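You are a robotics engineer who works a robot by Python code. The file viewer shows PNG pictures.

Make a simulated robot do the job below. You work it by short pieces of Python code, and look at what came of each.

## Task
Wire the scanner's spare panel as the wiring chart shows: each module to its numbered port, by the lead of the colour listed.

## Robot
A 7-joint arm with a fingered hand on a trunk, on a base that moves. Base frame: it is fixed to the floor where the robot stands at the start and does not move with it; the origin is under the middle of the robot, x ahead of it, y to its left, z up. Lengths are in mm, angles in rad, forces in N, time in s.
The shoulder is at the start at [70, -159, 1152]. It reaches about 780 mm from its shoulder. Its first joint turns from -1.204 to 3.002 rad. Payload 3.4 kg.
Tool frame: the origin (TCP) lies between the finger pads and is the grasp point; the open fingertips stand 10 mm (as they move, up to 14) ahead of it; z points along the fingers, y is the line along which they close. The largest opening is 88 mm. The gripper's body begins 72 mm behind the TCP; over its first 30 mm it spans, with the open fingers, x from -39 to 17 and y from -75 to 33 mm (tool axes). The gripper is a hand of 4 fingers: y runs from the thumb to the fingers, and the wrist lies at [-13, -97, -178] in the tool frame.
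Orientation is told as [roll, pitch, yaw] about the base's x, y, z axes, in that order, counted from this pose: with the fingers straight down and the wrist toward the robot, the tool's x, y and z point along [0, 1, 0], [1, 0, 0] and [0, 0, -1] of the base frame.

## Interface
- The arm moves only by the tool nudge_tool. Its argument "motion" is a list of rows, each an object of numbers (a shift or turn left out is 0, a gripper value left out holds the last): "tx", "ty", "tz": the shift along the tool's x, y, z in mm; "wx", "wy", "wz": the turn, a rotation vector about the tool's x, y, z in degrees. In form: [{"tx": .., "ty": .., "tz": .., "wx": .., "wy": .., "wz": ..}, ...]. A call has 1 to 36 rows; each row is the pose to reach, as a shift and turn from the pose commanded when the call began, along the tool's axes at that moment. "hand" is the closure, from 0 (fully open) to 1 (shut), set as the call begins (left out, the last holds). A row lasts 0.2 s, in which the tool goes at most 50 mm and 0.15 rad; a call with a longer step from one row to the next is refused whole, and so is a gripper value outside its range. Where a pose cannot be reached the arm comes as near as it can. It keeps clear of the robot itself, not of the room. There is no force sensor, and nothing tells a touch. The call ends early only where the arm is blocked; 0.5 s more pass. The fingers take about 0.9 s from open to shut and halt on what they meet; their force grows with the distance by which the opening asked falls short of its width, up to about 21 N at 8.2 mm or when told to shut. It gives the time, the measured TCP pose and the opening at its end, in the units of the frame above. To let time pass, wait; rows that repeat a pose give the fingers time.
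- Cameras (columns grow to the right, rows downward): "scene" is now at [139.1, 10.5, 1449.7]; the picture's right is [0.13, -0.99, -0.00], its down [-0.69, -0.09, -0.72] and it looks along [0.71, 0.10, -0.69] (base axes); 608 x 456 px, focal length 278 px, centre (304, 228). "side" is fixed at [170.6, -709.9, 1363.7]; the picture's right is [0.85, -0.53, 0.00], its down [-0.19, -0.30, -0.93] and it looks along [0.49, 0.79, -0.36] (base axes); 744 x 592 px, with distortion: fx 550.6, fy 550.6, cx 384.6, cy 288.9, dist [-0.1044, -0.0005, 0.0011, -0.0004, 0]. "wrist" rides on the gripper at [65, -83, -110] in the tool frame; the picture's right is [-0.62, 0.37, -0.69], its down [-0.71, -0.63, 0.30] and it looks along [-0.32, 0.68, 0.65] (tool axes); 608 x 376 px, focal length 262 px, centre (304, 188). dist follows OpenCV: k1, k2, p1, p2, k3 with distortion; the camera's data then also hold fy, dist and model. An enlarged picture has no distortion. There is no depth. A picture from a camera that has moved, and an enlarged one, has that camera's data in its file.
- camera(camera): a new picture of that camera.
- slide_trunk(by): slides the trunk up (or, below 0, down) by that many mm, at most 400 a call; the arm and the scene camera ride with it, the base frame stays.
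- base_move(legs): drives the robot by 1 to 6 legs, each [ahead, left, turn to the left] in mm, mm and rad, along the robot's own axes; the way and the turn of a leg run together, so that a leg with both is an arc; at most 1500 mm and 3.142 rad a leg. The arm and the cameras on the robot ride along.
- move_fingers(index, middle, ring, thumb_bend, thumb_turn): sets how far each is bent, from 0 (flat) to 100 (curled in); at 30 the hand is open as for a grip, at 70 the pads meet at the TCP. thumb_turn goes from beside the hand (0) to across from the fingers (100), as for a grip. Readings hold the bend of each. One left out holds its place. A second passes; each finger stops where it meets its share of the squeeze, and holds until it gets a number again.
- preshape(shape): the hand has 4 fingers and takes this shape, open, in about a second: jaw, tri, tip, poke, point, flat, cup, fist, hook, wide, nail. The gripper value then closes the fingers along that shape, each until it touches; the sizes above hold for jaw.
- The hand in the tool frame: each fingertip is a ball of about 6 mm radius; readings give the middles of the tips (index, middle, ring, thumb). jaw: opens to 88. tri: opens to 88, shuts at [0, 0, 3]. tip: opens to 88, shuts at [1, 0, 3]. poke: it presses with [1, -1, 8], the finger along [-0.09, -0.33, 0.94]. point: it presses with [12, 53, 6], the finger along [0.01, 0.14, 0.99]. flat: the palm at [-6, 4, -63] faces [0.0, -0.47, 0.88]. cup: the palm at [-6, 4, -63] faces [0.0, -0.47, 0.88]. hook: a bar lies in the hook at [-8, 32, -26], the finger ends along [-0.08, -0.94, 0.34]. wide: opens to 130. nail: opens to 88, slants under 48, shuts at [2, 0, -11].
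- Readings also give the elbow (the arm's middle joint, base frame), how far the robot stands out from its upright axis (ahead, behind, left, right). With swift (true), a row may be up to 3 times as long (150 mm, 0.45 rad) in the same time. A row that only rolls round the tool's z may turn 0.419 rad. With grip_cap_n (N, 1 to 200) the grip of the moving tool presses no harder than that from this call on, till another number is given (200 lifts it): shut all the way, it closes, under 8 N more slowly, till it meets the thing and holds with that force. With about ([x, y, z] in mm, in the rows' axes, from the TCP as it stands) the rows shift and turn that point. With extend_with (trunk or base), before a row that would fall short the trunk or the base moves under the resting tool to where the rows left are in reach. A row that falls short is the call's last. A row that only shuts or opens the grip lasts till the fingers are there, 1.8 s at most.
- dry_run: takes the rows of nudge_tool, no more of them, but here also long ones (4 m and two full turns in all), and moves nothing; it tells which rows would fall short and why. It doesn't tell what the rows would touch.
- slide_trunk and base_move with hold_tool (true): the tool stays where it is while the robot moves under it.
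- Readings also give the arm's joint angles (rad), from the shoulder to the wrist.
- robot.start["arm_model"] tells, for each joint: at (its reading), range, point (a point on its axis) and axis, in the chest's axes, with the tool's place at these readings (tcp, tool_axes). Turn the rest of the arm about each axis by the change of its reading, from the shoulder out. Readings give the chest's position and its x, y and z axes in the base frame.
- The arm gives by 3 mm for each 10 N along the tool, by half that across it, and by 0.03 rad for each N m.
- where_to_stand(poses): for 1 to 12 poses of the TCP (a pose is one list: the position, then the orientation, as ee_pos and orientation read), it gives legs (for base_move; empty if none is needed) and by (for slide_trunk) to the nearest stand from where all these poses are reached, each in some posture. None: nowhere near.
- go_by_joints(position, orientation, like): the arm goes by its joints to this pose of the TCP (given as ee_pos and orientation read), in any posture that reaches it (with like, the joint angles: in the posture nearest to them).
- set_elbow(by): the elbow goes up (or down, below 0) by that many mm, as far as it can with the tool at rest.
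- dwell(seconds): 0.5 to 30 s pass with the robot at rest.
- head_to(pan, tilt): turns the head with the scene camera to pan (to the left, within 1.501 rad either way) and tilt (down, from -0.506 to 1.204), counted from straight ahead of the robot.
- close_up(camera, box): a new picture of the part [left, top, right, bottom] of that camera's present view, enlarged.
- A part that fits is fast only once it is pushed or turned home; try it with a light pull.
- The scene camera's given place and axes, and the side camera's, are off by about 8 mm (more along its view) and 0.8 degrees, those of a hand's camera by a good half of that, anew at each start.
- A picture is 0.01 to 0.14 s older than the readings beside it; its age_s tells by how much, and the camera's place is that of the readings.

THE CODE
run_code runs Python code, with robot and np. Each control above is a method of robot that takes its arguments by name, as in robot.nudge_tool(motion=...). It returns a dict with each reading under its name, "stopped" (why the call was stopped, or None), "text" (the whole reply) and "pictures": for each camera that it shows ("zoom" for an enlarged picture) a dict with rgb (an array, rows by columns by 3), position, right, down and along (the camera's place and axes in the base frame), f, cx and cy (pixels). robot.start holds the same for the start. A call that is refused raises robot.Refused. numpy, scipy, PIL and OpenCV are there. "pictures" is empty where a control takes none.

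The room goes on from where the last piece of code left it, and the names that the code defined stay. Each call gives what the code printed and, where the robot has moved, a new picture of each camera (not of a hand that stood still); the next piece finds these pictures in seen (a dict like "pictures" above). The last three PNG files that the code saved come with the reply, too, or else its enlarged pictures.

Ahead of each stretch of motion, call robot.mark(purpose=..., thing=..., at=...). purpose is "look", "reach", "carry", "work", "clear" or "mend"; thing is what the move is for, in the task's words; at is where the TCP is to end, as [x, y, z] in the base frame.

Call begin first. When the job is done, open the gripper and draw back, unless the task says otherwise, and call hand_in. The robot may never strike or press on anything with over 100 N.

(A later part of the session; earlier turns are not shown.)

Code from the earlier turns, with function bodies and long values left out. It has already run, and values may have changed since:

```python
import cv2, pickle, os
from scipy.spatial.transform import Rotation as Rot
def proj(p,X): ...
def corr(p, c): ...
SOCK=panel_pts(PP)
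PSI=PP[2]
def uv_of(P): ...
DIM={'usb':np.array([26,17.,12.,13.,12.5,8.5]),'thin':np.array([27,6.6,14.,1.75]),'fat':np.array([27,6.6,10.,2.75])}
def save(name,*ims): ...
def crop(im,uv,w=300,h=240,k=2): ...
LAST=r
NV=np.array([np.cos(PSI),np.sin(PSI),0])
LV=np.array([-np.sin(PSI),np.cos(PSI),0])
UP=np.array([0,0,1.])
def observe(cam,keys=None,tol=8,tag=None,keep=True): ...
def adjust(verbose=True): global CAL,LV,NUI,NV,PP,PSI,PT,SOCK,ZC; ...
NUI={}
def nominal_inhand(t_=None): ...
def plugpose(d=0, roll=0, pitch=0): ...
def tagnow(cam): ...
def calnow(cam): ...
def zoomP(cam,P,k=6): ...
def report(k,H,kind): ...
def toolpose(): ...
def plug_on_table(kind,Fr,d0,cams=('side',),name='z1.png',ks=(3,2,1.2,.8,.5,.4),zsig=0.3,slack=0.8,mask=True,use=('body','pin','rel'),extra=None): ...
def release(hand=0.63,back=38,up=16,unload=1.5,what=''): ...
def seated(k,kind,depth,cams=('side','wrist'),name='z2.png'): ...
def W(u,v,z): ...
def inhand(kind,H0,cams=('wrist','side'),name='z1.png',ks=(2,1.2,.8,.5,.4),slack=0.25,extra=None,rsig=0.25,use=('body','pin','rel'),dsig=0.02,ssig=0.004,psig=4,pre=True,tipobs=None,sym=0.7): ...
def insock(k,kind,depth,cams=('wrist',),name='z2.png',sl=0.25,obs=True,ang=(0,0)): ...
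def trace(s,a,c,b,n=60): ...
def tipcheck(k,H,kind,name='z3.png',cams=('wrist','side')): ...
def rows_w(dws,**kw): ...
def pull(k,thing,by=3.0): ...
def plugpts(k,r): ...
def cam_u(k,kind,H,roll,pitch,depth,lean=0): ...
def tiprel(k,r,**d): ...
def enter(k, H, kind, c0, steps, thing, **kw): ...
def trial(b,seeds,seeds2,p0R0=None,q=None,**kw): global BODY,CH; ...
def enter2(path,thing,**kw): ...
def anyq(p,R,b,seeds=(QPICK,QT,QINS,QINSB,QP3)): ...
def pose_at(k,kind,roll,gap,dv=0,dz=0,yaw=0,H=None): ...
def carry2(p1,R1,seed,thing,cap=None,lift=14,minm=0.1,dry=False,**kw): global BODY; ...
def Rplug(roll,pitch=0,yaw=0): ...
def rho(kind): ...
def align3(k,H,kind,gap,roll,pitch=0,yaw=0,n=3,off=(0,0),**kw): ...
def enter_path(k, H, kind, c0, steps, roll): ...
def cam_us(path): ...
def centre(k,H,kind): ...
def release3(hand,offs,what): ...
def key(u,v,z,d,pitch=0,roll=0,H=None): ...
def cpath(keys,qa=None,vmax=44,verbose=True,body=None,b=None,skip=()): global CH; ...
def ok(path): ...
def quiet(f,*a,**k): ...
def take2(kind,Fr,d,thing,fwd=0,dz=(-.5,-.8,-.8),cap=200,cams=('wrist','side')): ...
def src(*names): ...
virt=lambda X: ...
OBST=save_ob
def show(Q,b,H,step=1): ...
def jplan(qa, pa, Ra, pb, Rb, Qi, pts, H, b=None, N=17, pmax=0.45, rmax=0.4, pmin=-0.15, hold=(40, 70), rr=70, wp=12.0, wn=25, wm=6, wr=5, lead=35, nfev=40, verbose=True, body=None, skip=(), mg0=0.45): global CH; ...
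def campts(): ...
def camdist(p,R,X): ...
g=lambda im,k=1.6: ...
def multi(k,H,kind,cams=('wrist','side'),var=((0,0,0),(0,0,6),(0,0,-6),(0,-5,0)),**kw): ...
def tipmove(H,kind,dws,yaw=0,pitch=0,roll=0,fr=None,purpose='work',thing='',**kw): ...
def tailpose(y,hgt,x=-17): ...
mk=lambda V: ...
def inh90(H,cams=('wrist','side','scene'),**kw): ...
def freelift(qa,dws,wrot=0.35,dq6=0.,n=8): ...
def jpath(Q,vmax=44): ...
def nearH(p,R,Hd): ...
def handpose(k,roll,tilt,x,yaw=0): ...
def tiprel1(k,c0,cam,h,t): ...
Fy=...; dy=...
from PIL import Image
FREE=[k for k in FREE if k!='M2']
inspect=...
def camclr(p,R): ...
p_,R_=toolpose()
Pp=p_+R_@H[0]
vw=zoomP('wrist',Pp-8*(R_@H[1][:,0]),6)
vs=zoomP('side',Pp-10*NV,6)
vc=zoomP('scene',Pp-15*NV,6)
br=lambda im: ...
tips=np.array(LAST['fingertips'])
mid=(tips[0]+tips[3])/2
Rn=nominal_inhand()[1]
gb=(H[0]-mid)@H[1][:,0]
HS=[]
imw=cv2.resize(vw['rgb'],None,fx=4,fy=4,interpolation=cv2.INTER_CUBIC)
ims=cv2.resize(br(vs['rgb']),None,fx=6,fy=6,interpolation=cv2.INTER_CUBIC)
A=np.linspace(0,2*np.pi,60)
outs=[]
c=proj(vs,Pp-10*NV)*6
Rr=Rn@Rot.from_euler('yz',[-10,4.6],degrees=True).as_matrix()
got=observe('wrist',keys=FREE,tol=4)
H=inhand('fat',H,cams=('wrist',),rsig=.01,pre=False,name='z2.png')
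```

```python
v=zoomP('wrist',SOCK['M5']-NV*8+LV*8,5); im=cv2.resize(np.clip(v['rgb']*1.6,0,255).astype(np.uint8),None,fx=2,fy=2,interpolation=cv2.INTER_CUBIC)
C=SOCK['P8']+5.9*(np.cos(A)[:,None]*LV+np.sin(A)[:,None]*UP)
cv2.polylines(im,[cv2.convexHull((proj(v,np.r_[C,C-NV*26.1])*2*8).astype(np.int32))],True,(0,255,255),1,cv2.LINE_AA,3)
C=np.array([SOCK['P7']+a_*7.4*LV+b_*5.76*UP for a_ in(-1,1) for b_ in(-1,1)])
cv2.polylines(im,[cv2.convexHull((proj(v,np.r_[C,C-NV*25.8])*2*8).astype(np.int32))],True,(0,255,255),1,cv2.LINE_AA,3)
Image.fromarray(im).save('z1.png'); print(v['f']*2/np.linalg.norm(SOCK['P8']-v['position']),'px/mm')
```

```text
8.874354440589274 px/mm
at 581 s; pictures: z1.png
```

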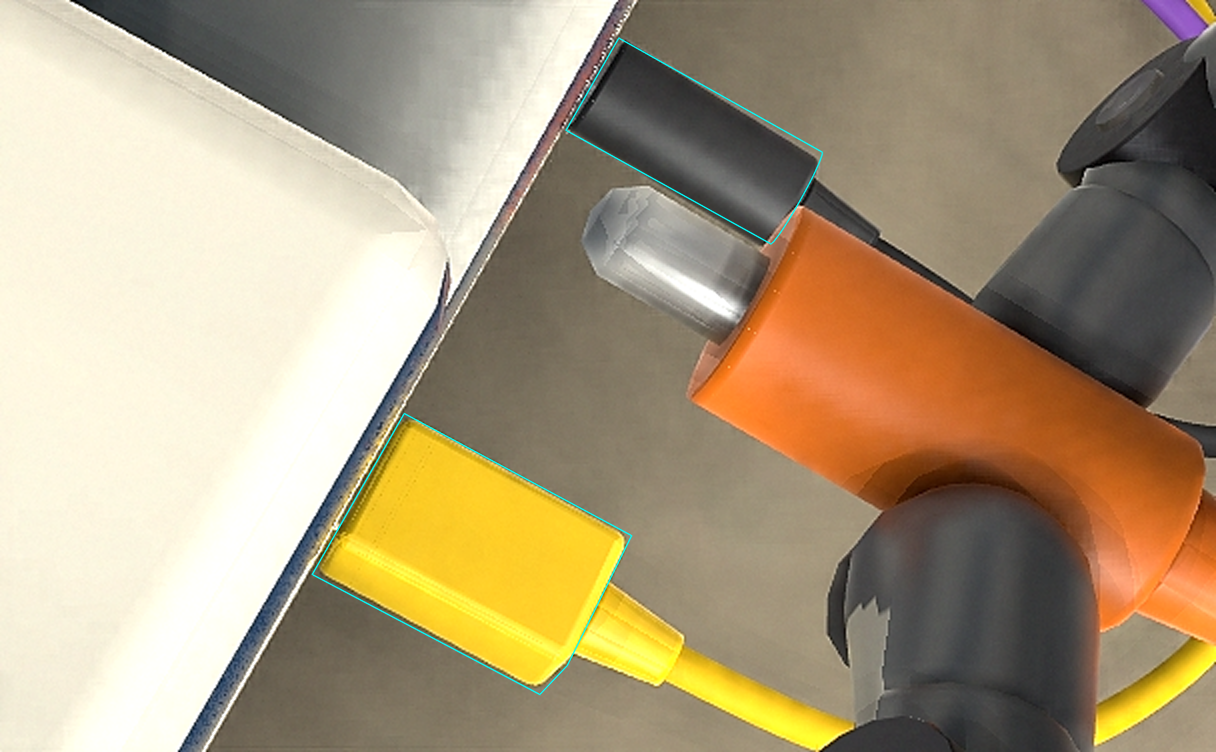

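```python
c0=np.array([-5.6,0.45,0.4])
path=enter_path('M5',H,'fat',c0,[(-4.3,2,0,0,0),(-2.7,1.5,0,0,0),(-1,1,0,0,0),(0.8,.5,0,0.1,0),(2.5,0,0,0.2,0),(3.5,0,0,0.3,-.1)],8)
print([ (plugpose().T@(p-toolpose()[0])).round(1) for p,R in path])
enter2(path,'orange lead plug into WARNING LAMP')
print('free prediction',centre('M5',H,'fat'))
H2=insock('M5','fat',5.5,cams=('wrist',),sl=.4,obs=False)
v2=zoomP('side',SOCK['M5']-NV*12,6); save('z1.png',br(crop(v2['rgb'],proj(v2,SOCK['M5']-NV*12),220,160,3)))
```

```text
[array([ 1.3, -0.5, -0.3]), array([ 2.9, -0.5, -0.1]), array([ 4.6, -0.6,  0.1]), array([ 6.4, -0.5,  0.3]), array([ 8.1, -0.5,  0.6]), array([ 9.1, -0.4,  0.5])]
t 582.4 pos [891.5, 16.5, 1020.9] ori [0.38, 0.13, -1.59] gap 6.0 q [2.129, 0.529, 0.635, 1.185, 1.691, 1.484, -0.461] elbow [606.3, -97.2, 1266.0] chest [210.8, 6.3, 1154.4] tips [3.9, 7.7, -10.0] [2.6, -9.9, -12.2]  ["joints allow a turn about the tool's z of: [1.047, -4.363]"]
lag [ 1.1  0.5 -0.2] camera u 28.7
free prediction [ 2.427 -0.103  1.507]
insock M5 depth 4.47 gap 4.93 pitch up,yaw left [-4.6  0.6] slack [-0.03  0.06] rms 0.43 29 index,thumb in plug [-16.2 -10.3  -2.8] [-16.9   7.1   1. ]
at 582 s; pictures: scene, wrist, side, z2.png, z1.png
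```

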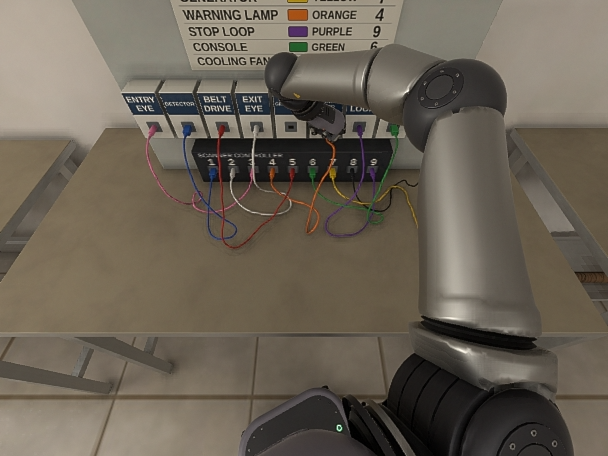

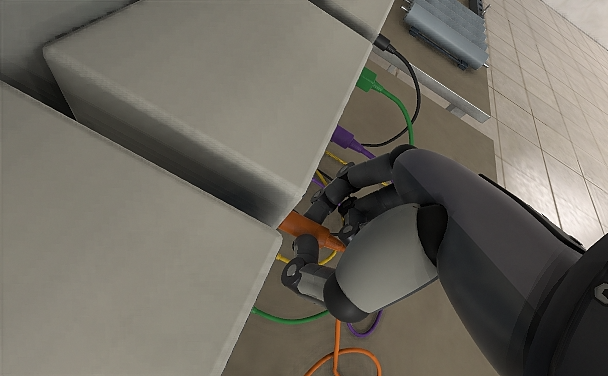

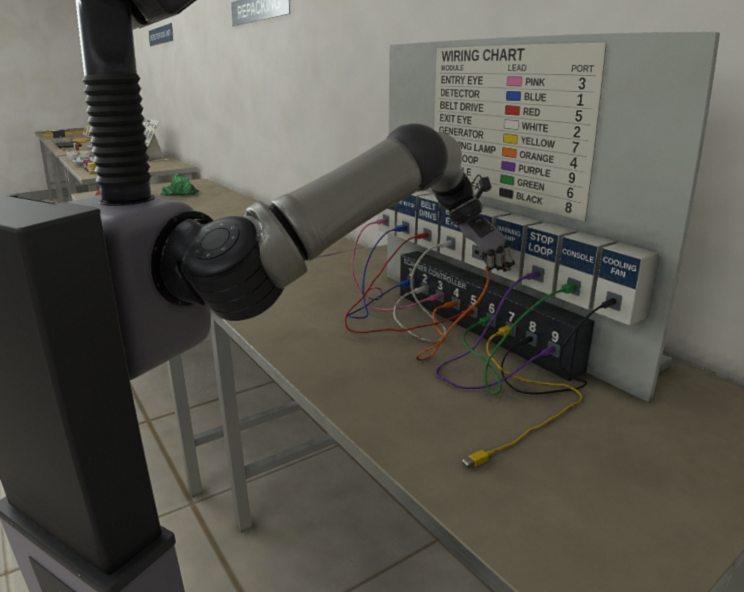

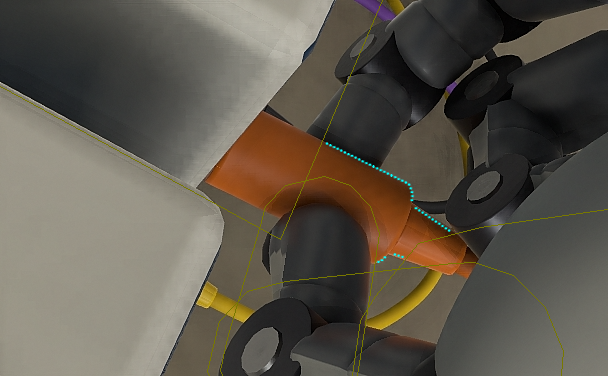

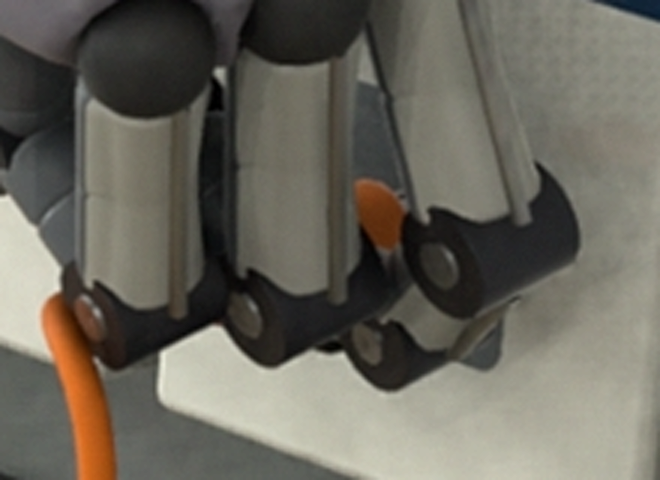

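```python
ims=cv2.resize(br(v2['rgb']),None,fx=6,fy=6,interpolation=cv2.INTER_CUBIC)
for Hh,col in ((H2,(0,255,0)),(H,(255,0,255))):
    p_,R_=toolpose(); P=p_+R_@Hh[0]; Rp=R_@Hh[1]; C=P+5.855*(np.cos(A)[:,None]*Rp[:,1]+np.sin(A)[:,None]*Rp[:,2])
    cv2.polylines(ims,[cv2.convexHull((proj(v2,np.r_[C,C-Rp[:,0]*26])*6*8).astype(np.int32))],True,col,1,cv2.LINE_AA,3)
    cv2.polylines(ims,[(proj(v2,C)*6*8).astype(np.int32)],True,col,1,cv2.LINE_AA,3)
C=np.array([SOCK['M5']+a_*13*LV+b_*13*UP for a_,b_ in((-1,-1),(-1,1),(1,1),(1,-1))]); cv2.polylines(ims,[(proj(v2,C)*6*8).astype(np.int32)],True,(255,255,0),1,cv2.LINE_AA,3)
c=proj(v2,SOCK['M5']-NV*12)*6; Image.fromarray(ims[int(c[1])-400:int(c[1])+400,int(c[0])-550:int(c[0])+550]).save('z1.png')
H3=inhand('fat',H2,cams=('wrist',),pre=False,sym=3,name='z2.png'); report('M5',H3,'fat')
```

```text
inhand [17.95 -3.96 -3.97] roll,pitch,yaw [-7.8 -2.   3.6] index,thumb in plug [-16.  -10.4  -2.8] [-17.    7.    0.9] slack [] sd [1.27 1.66 1.76] [0.6 4.3 2.4] rms 0.35 37 dims [26.02  5.85  9.4   2.68]
tip from socket (in,left,up) [ 4.39 -0.22 -0.89] face [-4.96 -0.19  0.11] yaw left -0.1 pitch up -6.1 roll -0.0
at 582 s; pictures: z1.png, z2.png
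```

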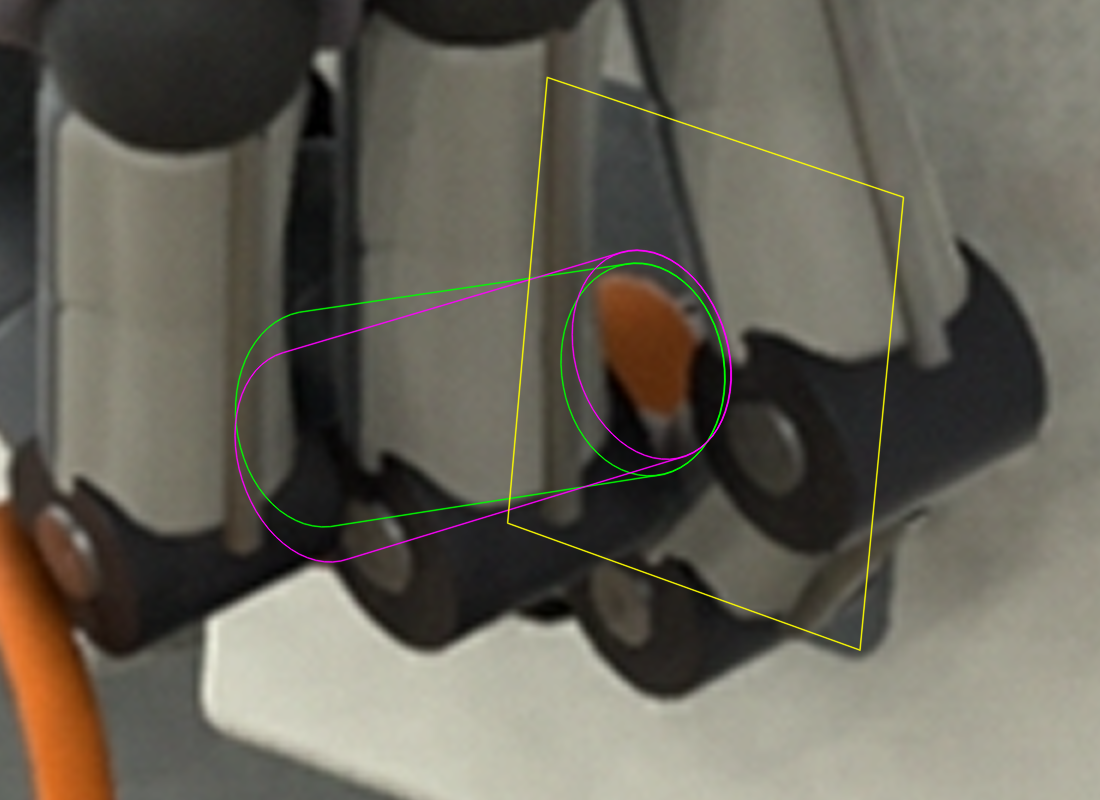

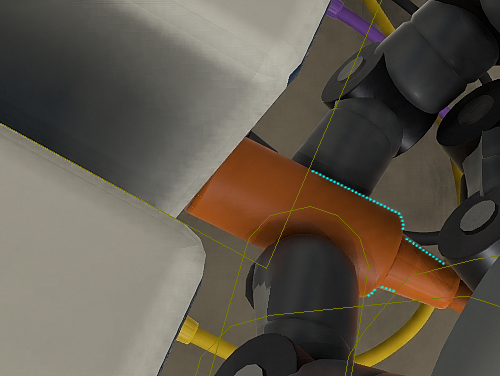

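```python
robot.mark(purpose='work',thing='orange lead plug into WARNING LAMP',at=(toolpose()[0]+NV*8).tolist())
rows_w([[1.0,.1,-1.0],[3,.4,-1.7],[5.5,.8,-2.0],[8,1.1,-2.0],[10,1.2,-2.0]],grip_cap_n=200)
H2=insock('M5','fat',8.5,cams=('wrist',),sl=.4,obs=False)
def sideview(k,Hs,kind='fat',name='z1.png'):
    v2=zoomP('side',SOCK[k]-NV*12,6); ims=cv2.resize(br(v2['rgb']),None,fx=6,fy=6,interpolation=cv2.INTER_CUBIC); p_,R_=toolpose()
    for Hh,col in zip(Hs,((0,255,0),(255,0,255))):
        P,Rp=(p_+R_@Hh[0],R_@Hh[1]) if Hh else (SOCK[k],plugpose())
        C=P+5.855*(np.cos(A)[:,None]*Rp[:,1]+np.sin(A)[:,None]*Rp[:,2]) if kind!='usb' else np.array([P+a_*7.4*Rp[:,1]+b_*5.76*Rp[:,2] for a_,b_ in((-1,-1),(-1,1),(1,1),(1,-1))])
        cv2.polylines(ims,[cv2.convexHull((proj(v2,np.r_[C,C-Rp[:,0]*26])*6*8).astype(np.int32))],True,col,1,cv2.LINE_AA,3)
    c=proj(v2,SOCK[k]-NV*12)*6; Image.fromarray(ims[int(c[1])-350:int(c[1])+350,int(c[0])-500:int(c[0])+500]).save(name)
sideview('M5',[H2,None])
```

```text
t 583.9 pos [899.9, 17.1, 1020.7] ori [0.379, 0.128, -1.593] gap 5.2 q [2.096, 0.508, 0.642, 1.121, 1.698, 1.48, -0.49] elbow [612.0, -90.7, 1259.8] chest [211.3, 4.6, 1153.8] tips [3.3, 8.3, -9.9] [1.1, -9.8, -13.3]  ["joints allow a turn about the tool's z of: [0.698, -4.014]"]
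went [ 6.14  1.97 -0.56] lag [ 4.9 -0.3 -1.6] camera u 34.6
insock M5 depth 6.25 gap 3.15 pitch up,yaw left [-4.  -1.7] slack [ 0.66 -1.21] rms 0.88 20 index,thumb in plug [-12.   -9.5  -3.1] [-14.7   8.3   1.4]
at 584 s; pictures: scene, wrist, side, z2.png, z1.png
```

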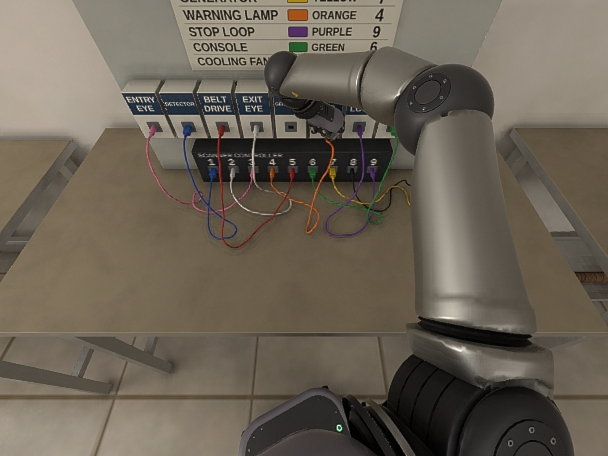

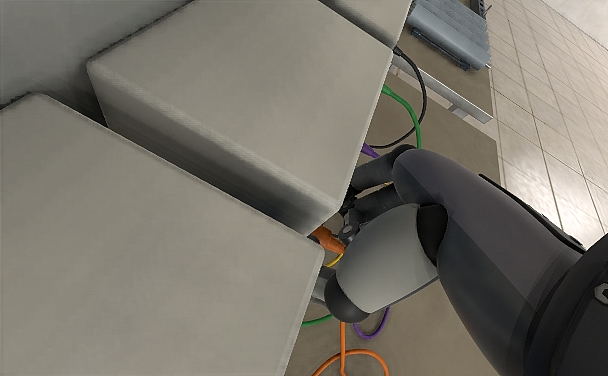

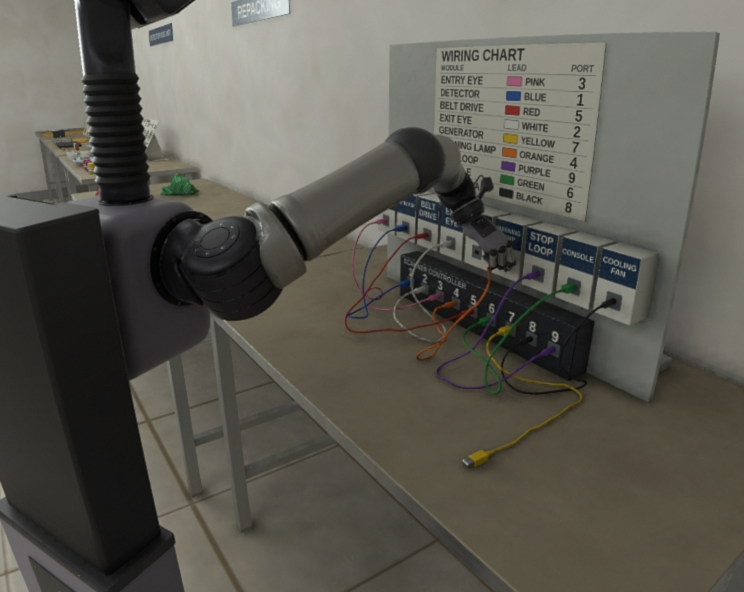

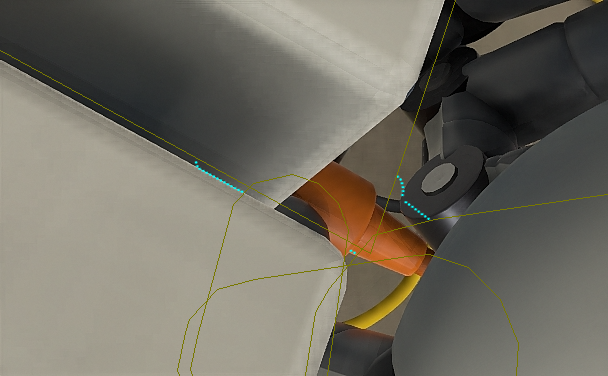

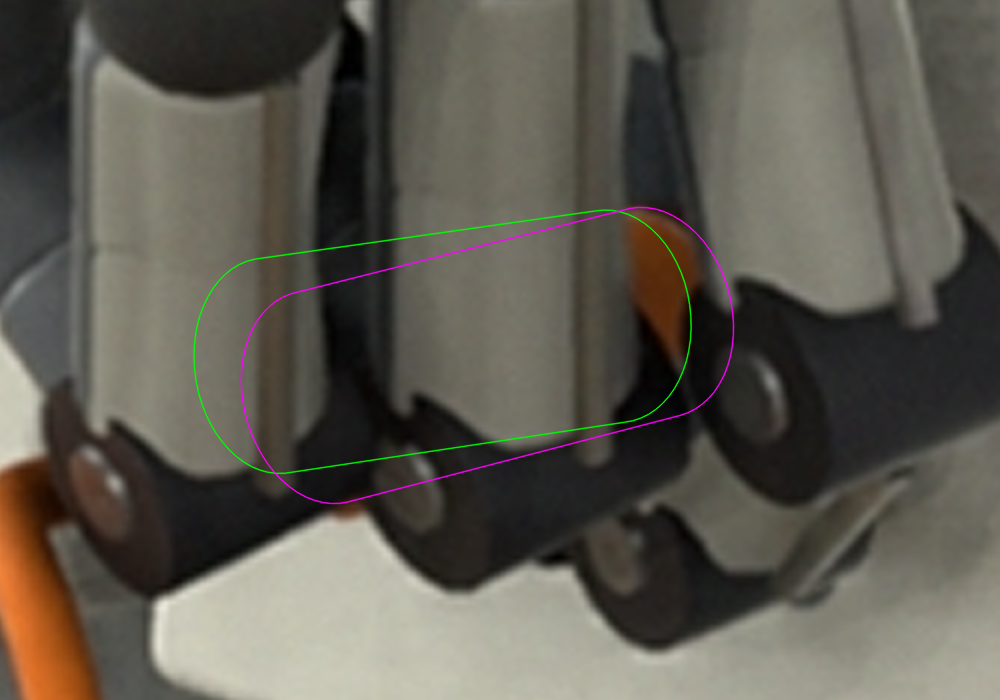

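```python
def wristview(k,gaps=(0,2),kind='fat',name='z2.png'):
    v=zoomP('wrist',SOCK[k]-NV*26,6); im=cv2.resize(np.clip(v['rgb']*1.4,0,255).astype(np.uint8),None,fx=2,fy=2,interpolation=cv2.INTER_CUBIC)
    for gp,col in zip(gaps,((0,255,0),(0,255,255),(255,0,255))):
        P=SOCK[k]-NV*gp
        C=P+5.855*(np.cos(A)[:,None]*LV+np.sin(A)[:,None]*UP) if kind!='usb' else np.array([P+a_*7.4*LV+b_*5.76*UP for a_,b_ in((-1,-1),(-1,1),(1,1),(1,-1))])
        cv2.polylines(im,[cv2.convexHull((proj(v,np.r_[C,C-NV*DIM[kind][0]])*2*8).astype(np.int32))],True,col,1,cv2.LINE_AA,3)
    Image.fromarray(im[100:652,250:966]).save(name)
wristview('M5')
```

```text
at 584 s; pictures: z2.png
```

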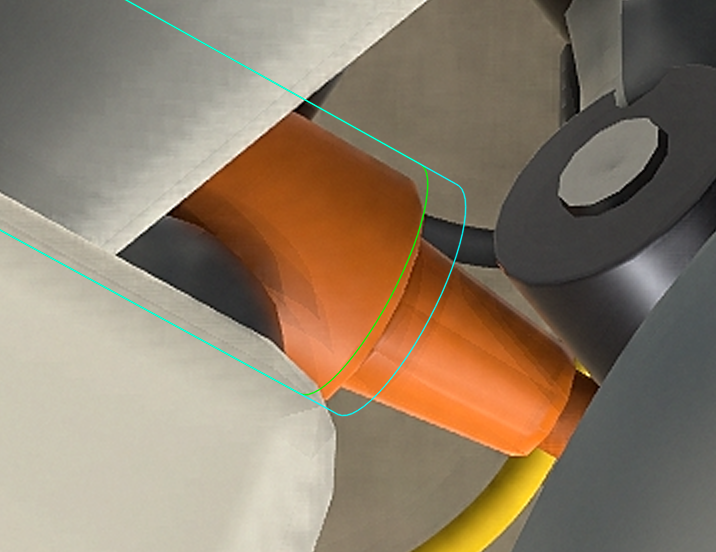

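```python
pull('M5','orange lead plug in WARNING LAMP',by=4.0)
wristview('M5'); sideview('M5',[None])
```

```text
t 584.9 pos [897.3, 18.3, 1019.2] ori [0.38, 0.127, -1.59] gap 5.0 q [2.119, 0.52, 0.639, 1.164, 1.691, 1.482, -0.468] elbow [607.2, -96.8, 1263.6] chest [213.4, 5.4, 1155.1] tips [3.2, 6.6, -10.2] [3.1, -10.4, -12.4]  ["joints allow a turn about the tool's z of: [1.047, -4.363]"]
went [-1.75 -0.36  0.49] lag [-2.2  0.3 -1. ] camera u 32.5
at 585 s; pictures: scene, wrist, side, z2.png, z1.png
```

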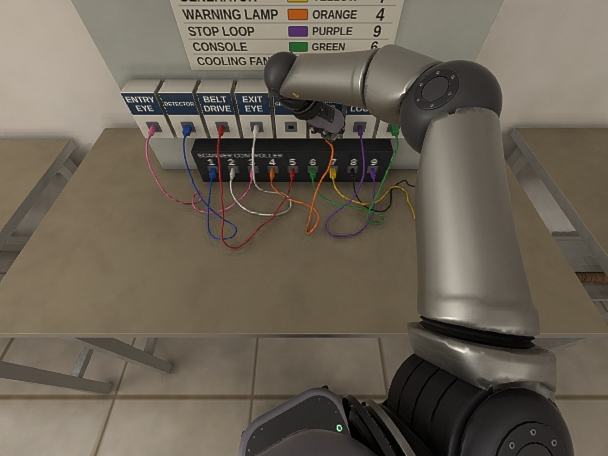

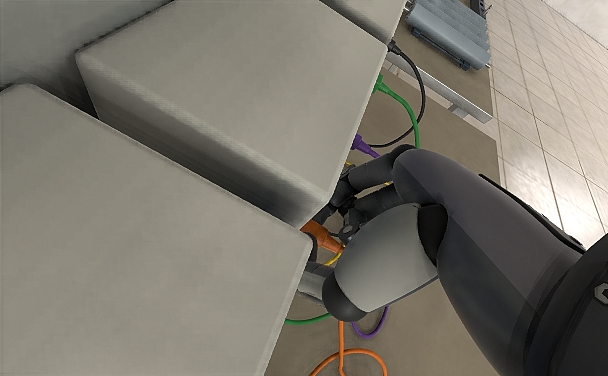

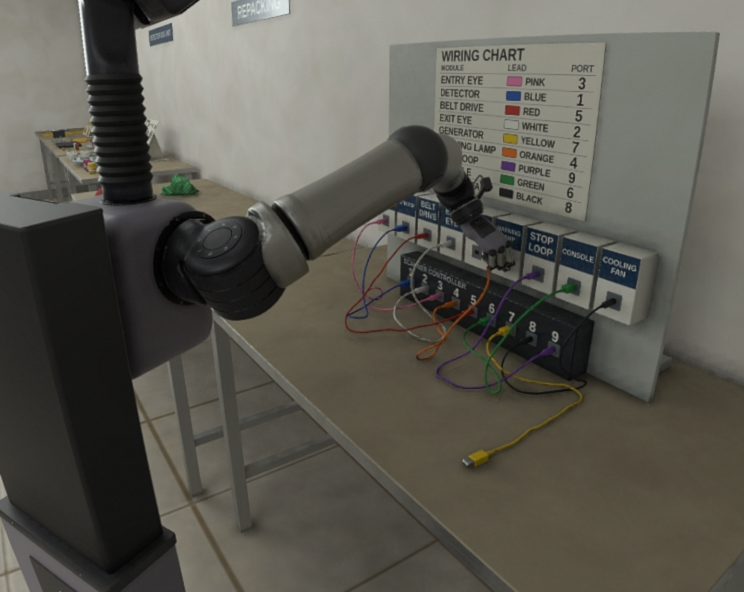

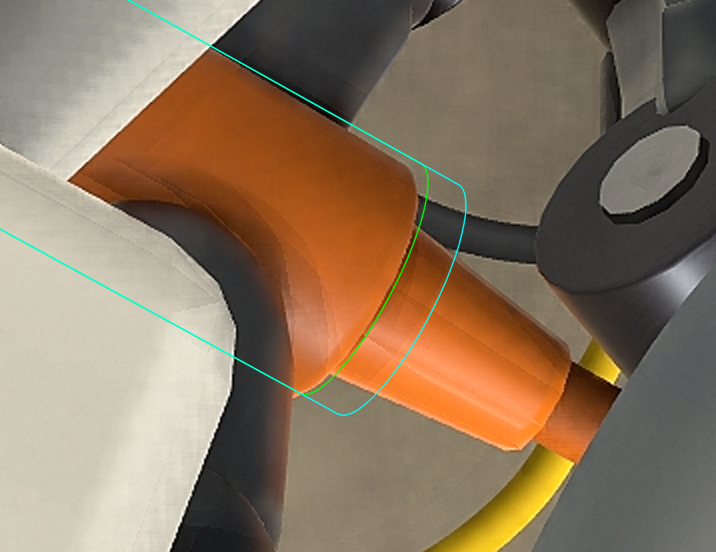

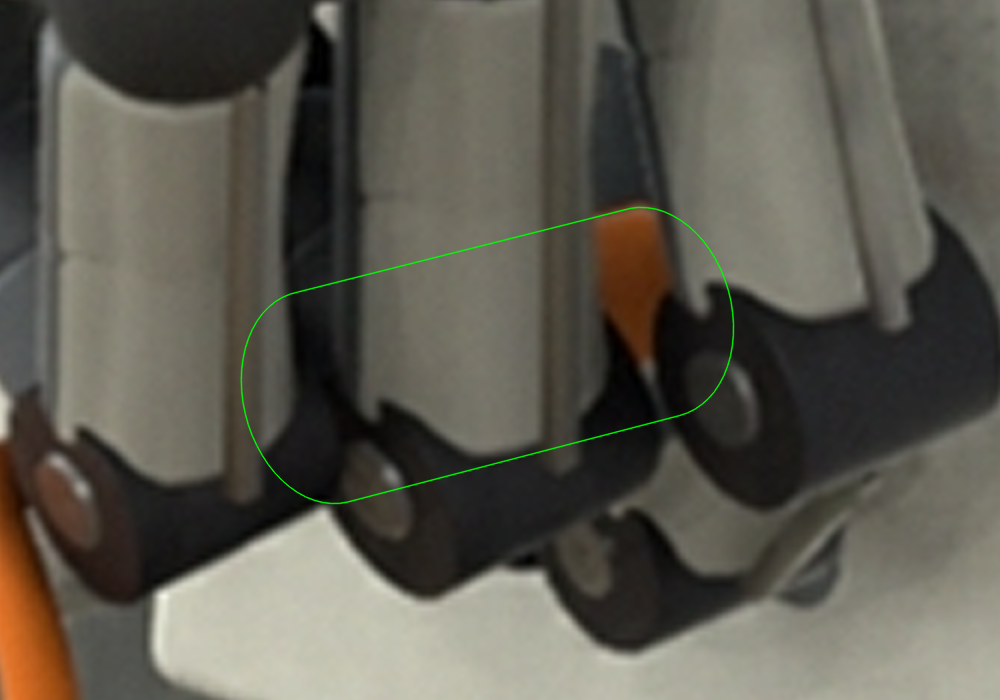

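```python
release(hand=0.8,back=45,up=30,unload=2.0,what='orange lead plug in WARNING LAMP')
FREE=['M4']
got=observe('wrist',keys=FREE,tol=4)
if got: adjust(False)
seated('M5','fat',9.4,cams=('side','wrist'))
```

```text
t 586.4 pos [851.3, 11.6, 1049.9] ori [0.38, 0.127, -1.589] gap 18.9 q [2.299, 0.602, 0.623, 1.438, 1.688, 1.552, -0.358] elbow [589.6, -126.6, 1295.3] chest [211.9, 4.7, 1154.8] tips [2.2, 14.8, -10.9] [1.6, -16.5, -12.7]  ["joints allow a turn about the tool's z of: [4.189, -5.236]"]
   err [-1.39  1.66 -0.27] [-0.01  0.03  0.03]
wrist586.4 saw ['M4']
seated M5 depth 9.97 gap -0.56 pitch,yaw [-1.3 -1.5] slack [0.01 0.09 0.45 0.02] rms 0.62 145
at 586 s; pictures: scene, wrist, side, z2.png
```

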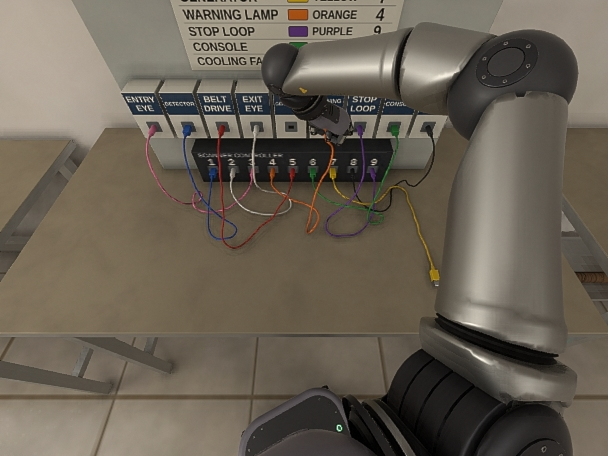

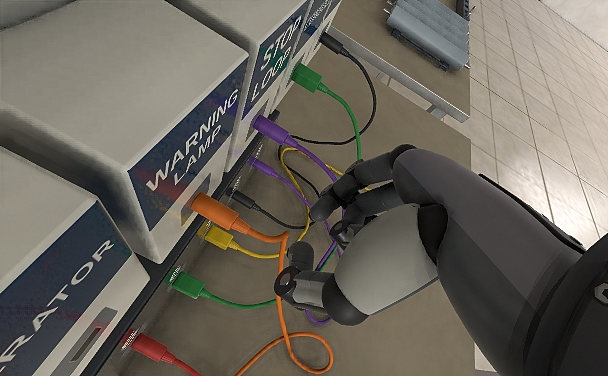

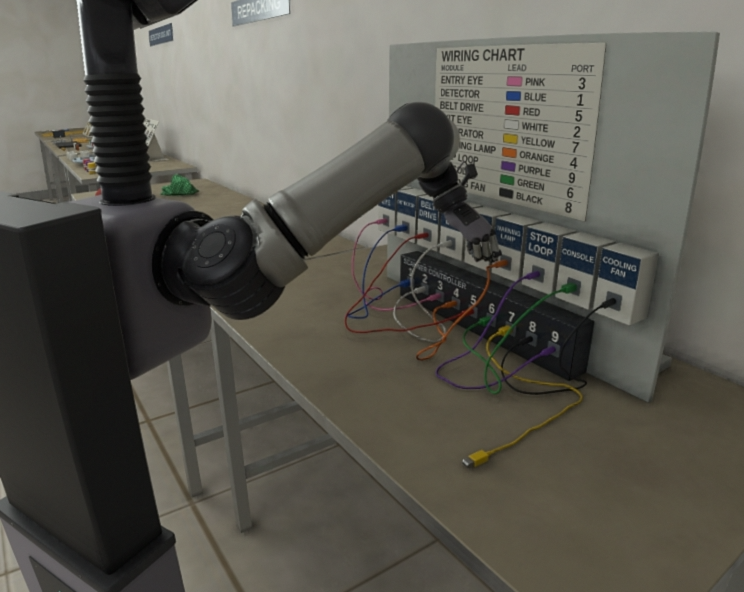

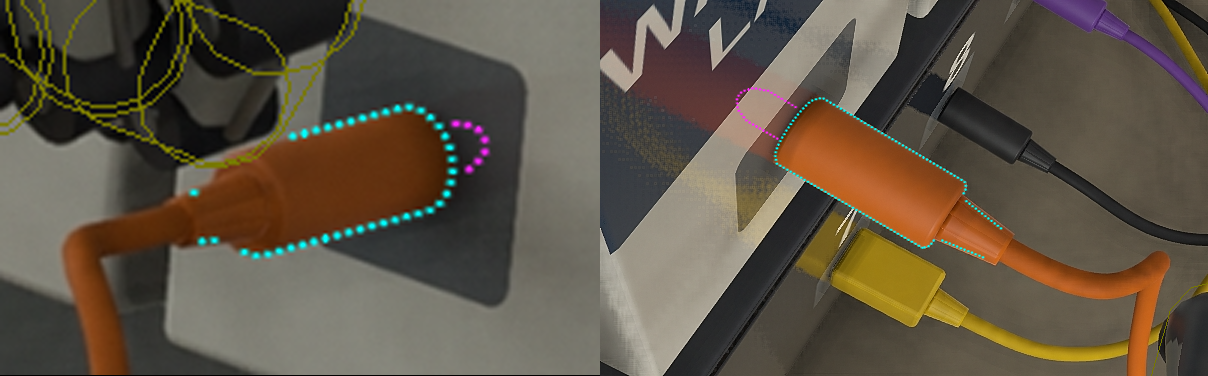

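```python
vs=robot.close_up(camera='side',box=[390,240,620,423])['pictures']['zoom']
vc=robot.close_up(camera='scene',box=[255,105,455,255])['pictures']['zoom']
Image.fromarray(br(vs['rgb'])).resize((vs['rgb'].shape[1]*2,vs['rgb'].shape[0]*2),Image.LANCZOS).save('z1.png')
Image.fromarray(br(vc['rgb'])).resize((vc['rgb'].shape[1]*2,vc['rgb'].shape[0]*2),Image.LANCZOS).save('z2.png')
Fy,dy=plug_on_table('usb',Fy,dy,cams=('side','scene'),slack=2,name='z3.png'); print(uv_of(Fy),np.degrees(dy-PSI))
```

```text
plug [ 620.34 -243.68  855.41] uv [-309. -323.] deg 180.6 scale 0.006 slack [-0.86 -1.93] sd [0.26 0.27 0.29 0.  ] rms 0.74 194
[-308.699 -322.693] 176.98406768791824
at 586 s; pictures: z1.png, z2.png, z3.png
```

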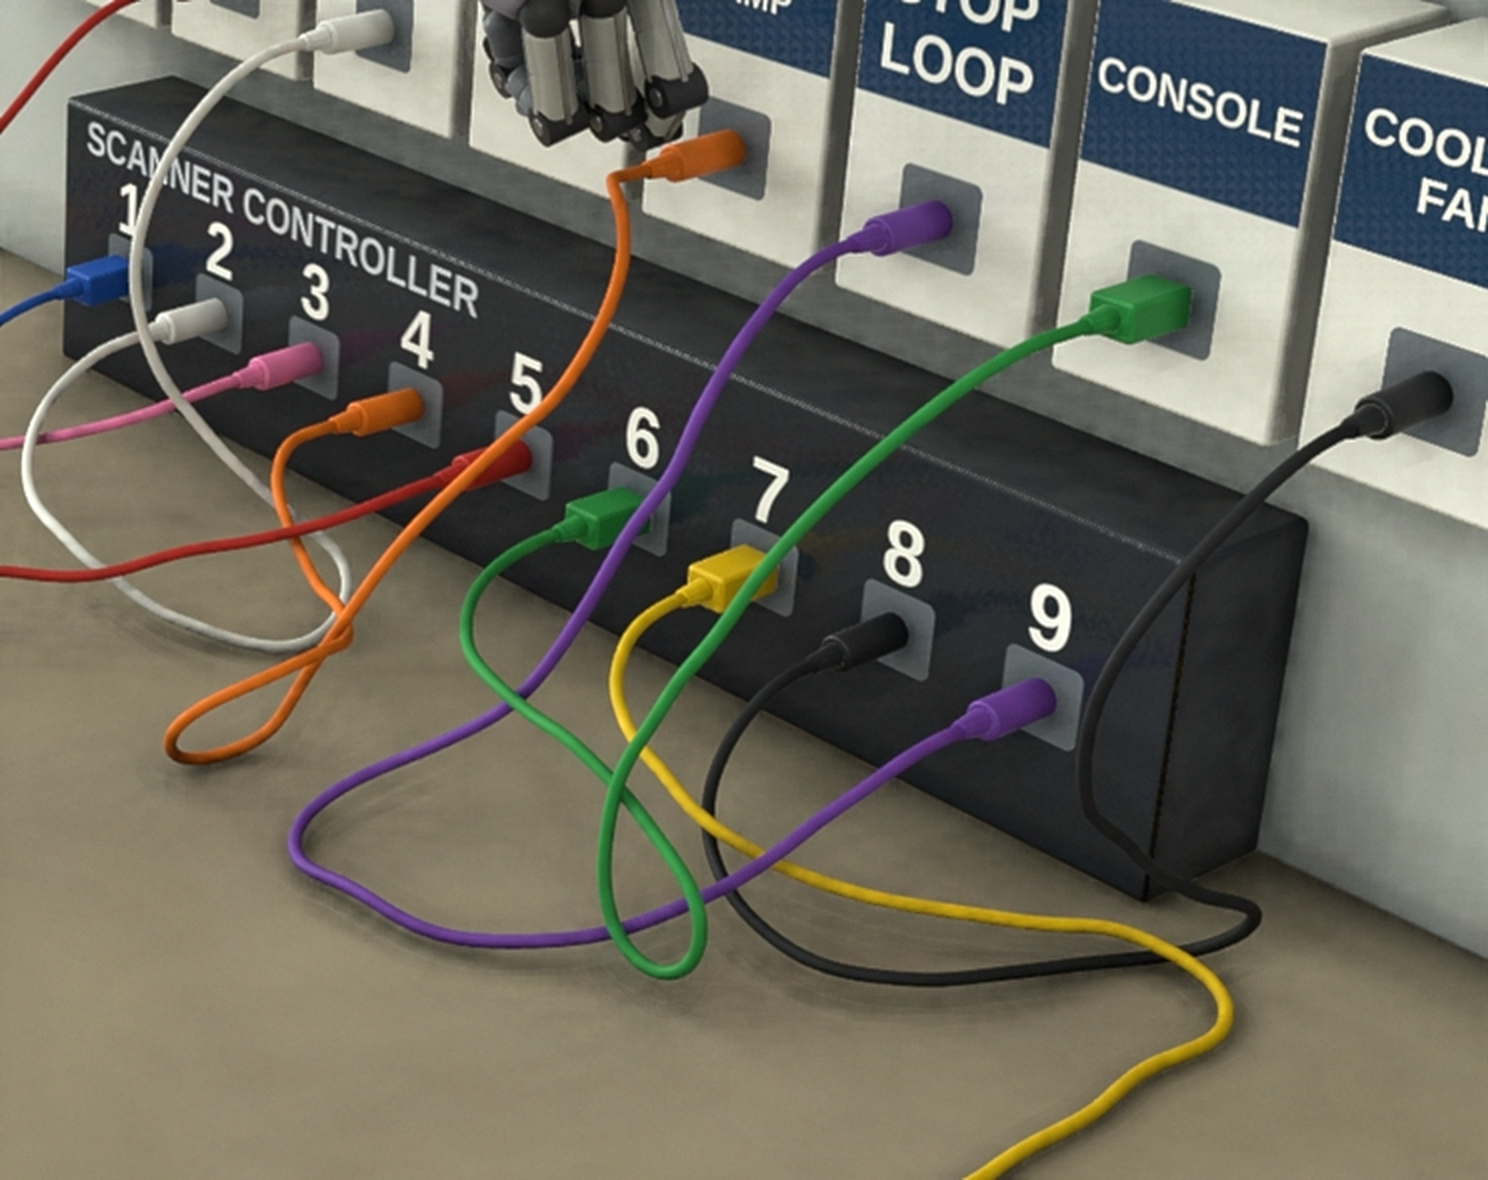

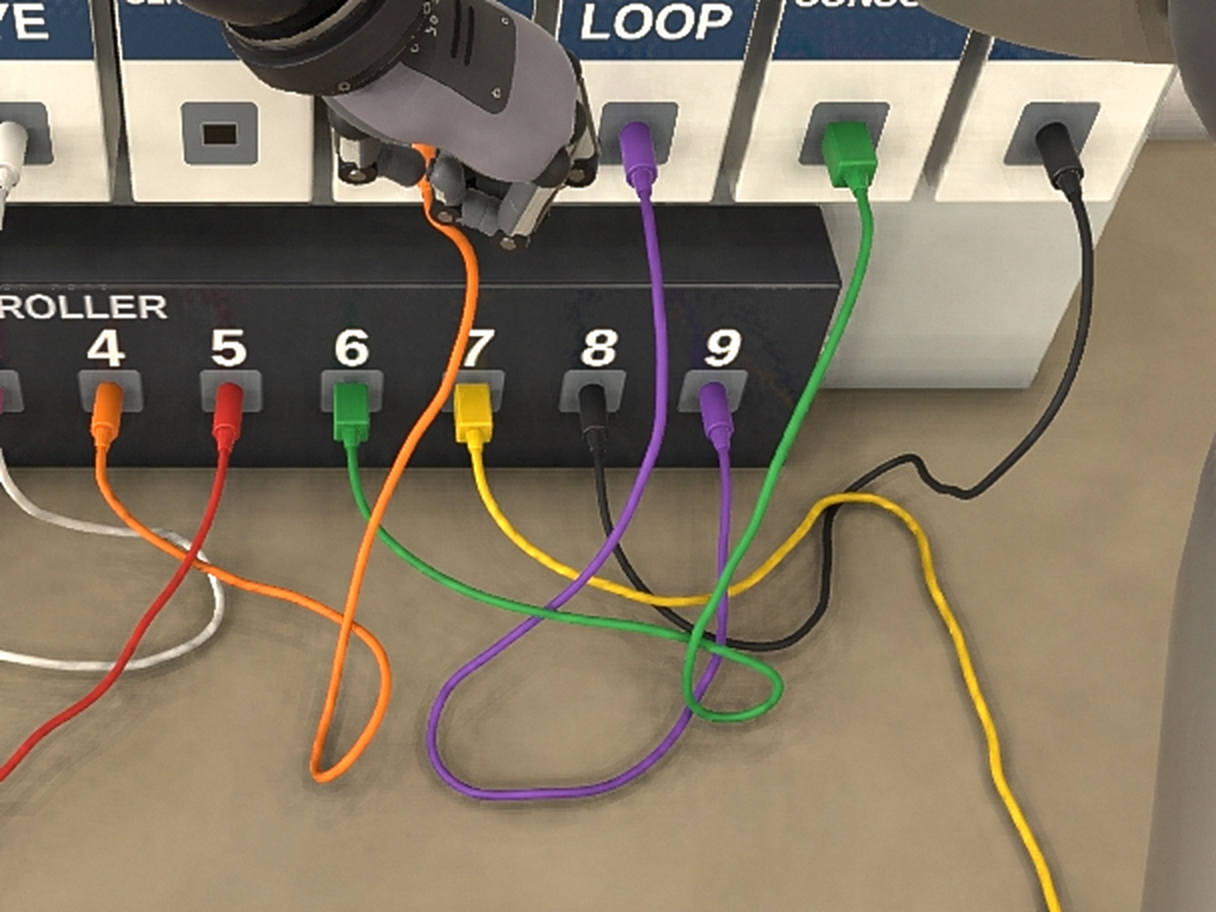

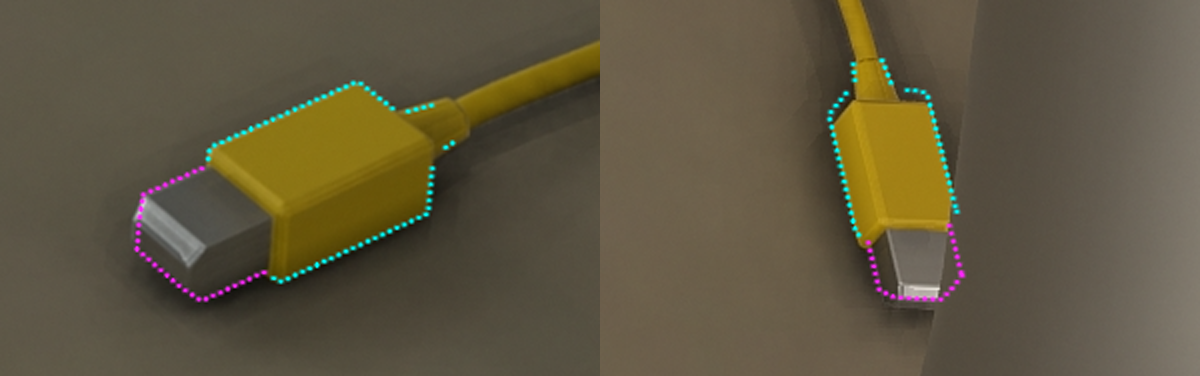

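```python
s_=corr(vs,calnow('side')); c_=corr(vc,calnow('scene'))
a=np.array([(655,168),(615,180),(622,230),(615,300),(580,365),(530,420),(460,490),(400,555),(350,620),(310,675),(285,720),(240,750),(190,762),(170,745),(195,712),(260,680),(320,652),(348,632),(330,595),(295,545),(277,490),(285,445),(330,425)])/2
b=np.array([(427,190),(440,218),(470,255),(465,325),(445,390),(405,450),(375,520),(352,600),(335,680),(320,750),(318,775),(340,768),(378,720),(386,675),(365,635),(310,603),(250,585),(195,563),(140,535),(108,500),(100,455)])/2
OBST['orange']=trace(s_,a,c_,b); OBST['plugs']=np.r_[OBST['plugs'],plugpts('M5',5.9)]
a=np.array([(685,598),(635,625),(615,680),(630,735),(670,785),(715,828),(775,865),(850,893),(950,912),(1050,922),(1125,930),(1185,960),(1225,1005),(1210,1045),(1150,1070),(1100,1110),(1030,1145),(975,1180)])/2
b=np.array([(476,450),(485,495),(520,543),(580,578),(650,598),(700,601),(745,582),(795,537),(830,503),(865,497),(905,515),(925,555),(938,600),(965,660),(990,735),(1005,795),(1040,865),(1057,912)])/2
Y=trace(s_,a,c_,b)
z1=robot.close_up(camera='side',box=[485,355,545,403])['pictures']['zoom']; z2=robot.close_up(camera='scene',box=[350,185,400,222])['pictures']['zoom']
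p_,R_=toolpose(); z3=zoomP('wrist',W(-100,-208,877),5)
save('z1.png',br(z1['rgb']),br(z2['rgb'])); save('z2.png',br(z3['rgb']))
print('yellow length so far',np.linalg.norm(np.diff(OBST['yellow'][::3],axis=0),axis=1).sum())
```

```text
[(-31, -78, 1029), (-60, -93, 1014), (-67, -91, 983), (-81, -76, 952), (-97, -63, 927), (-117, -52, 898), (-136, -46, 870), (-162, -39, 851), (-181, -53, 880), (-148, -61, 891), (-113, -32, 888), (-88, 6, 879), (-72, 42, 891)]
[(-34, -108, 897), (-78, -123, 887), (-96, -158, 879), (-97, -194, 870), (-83, -224, 865), (-59, -245, 860), (-35, -266, 858), (-25, -295, 855), (-57, -314, 850), (-102, -316, 849), (-150, -320, 851), (-182, -329, 857), (-214, -338, 866)]
yellow length so far 572.5765840293633
at 586 s; pictures: z1.png, z2.png
```

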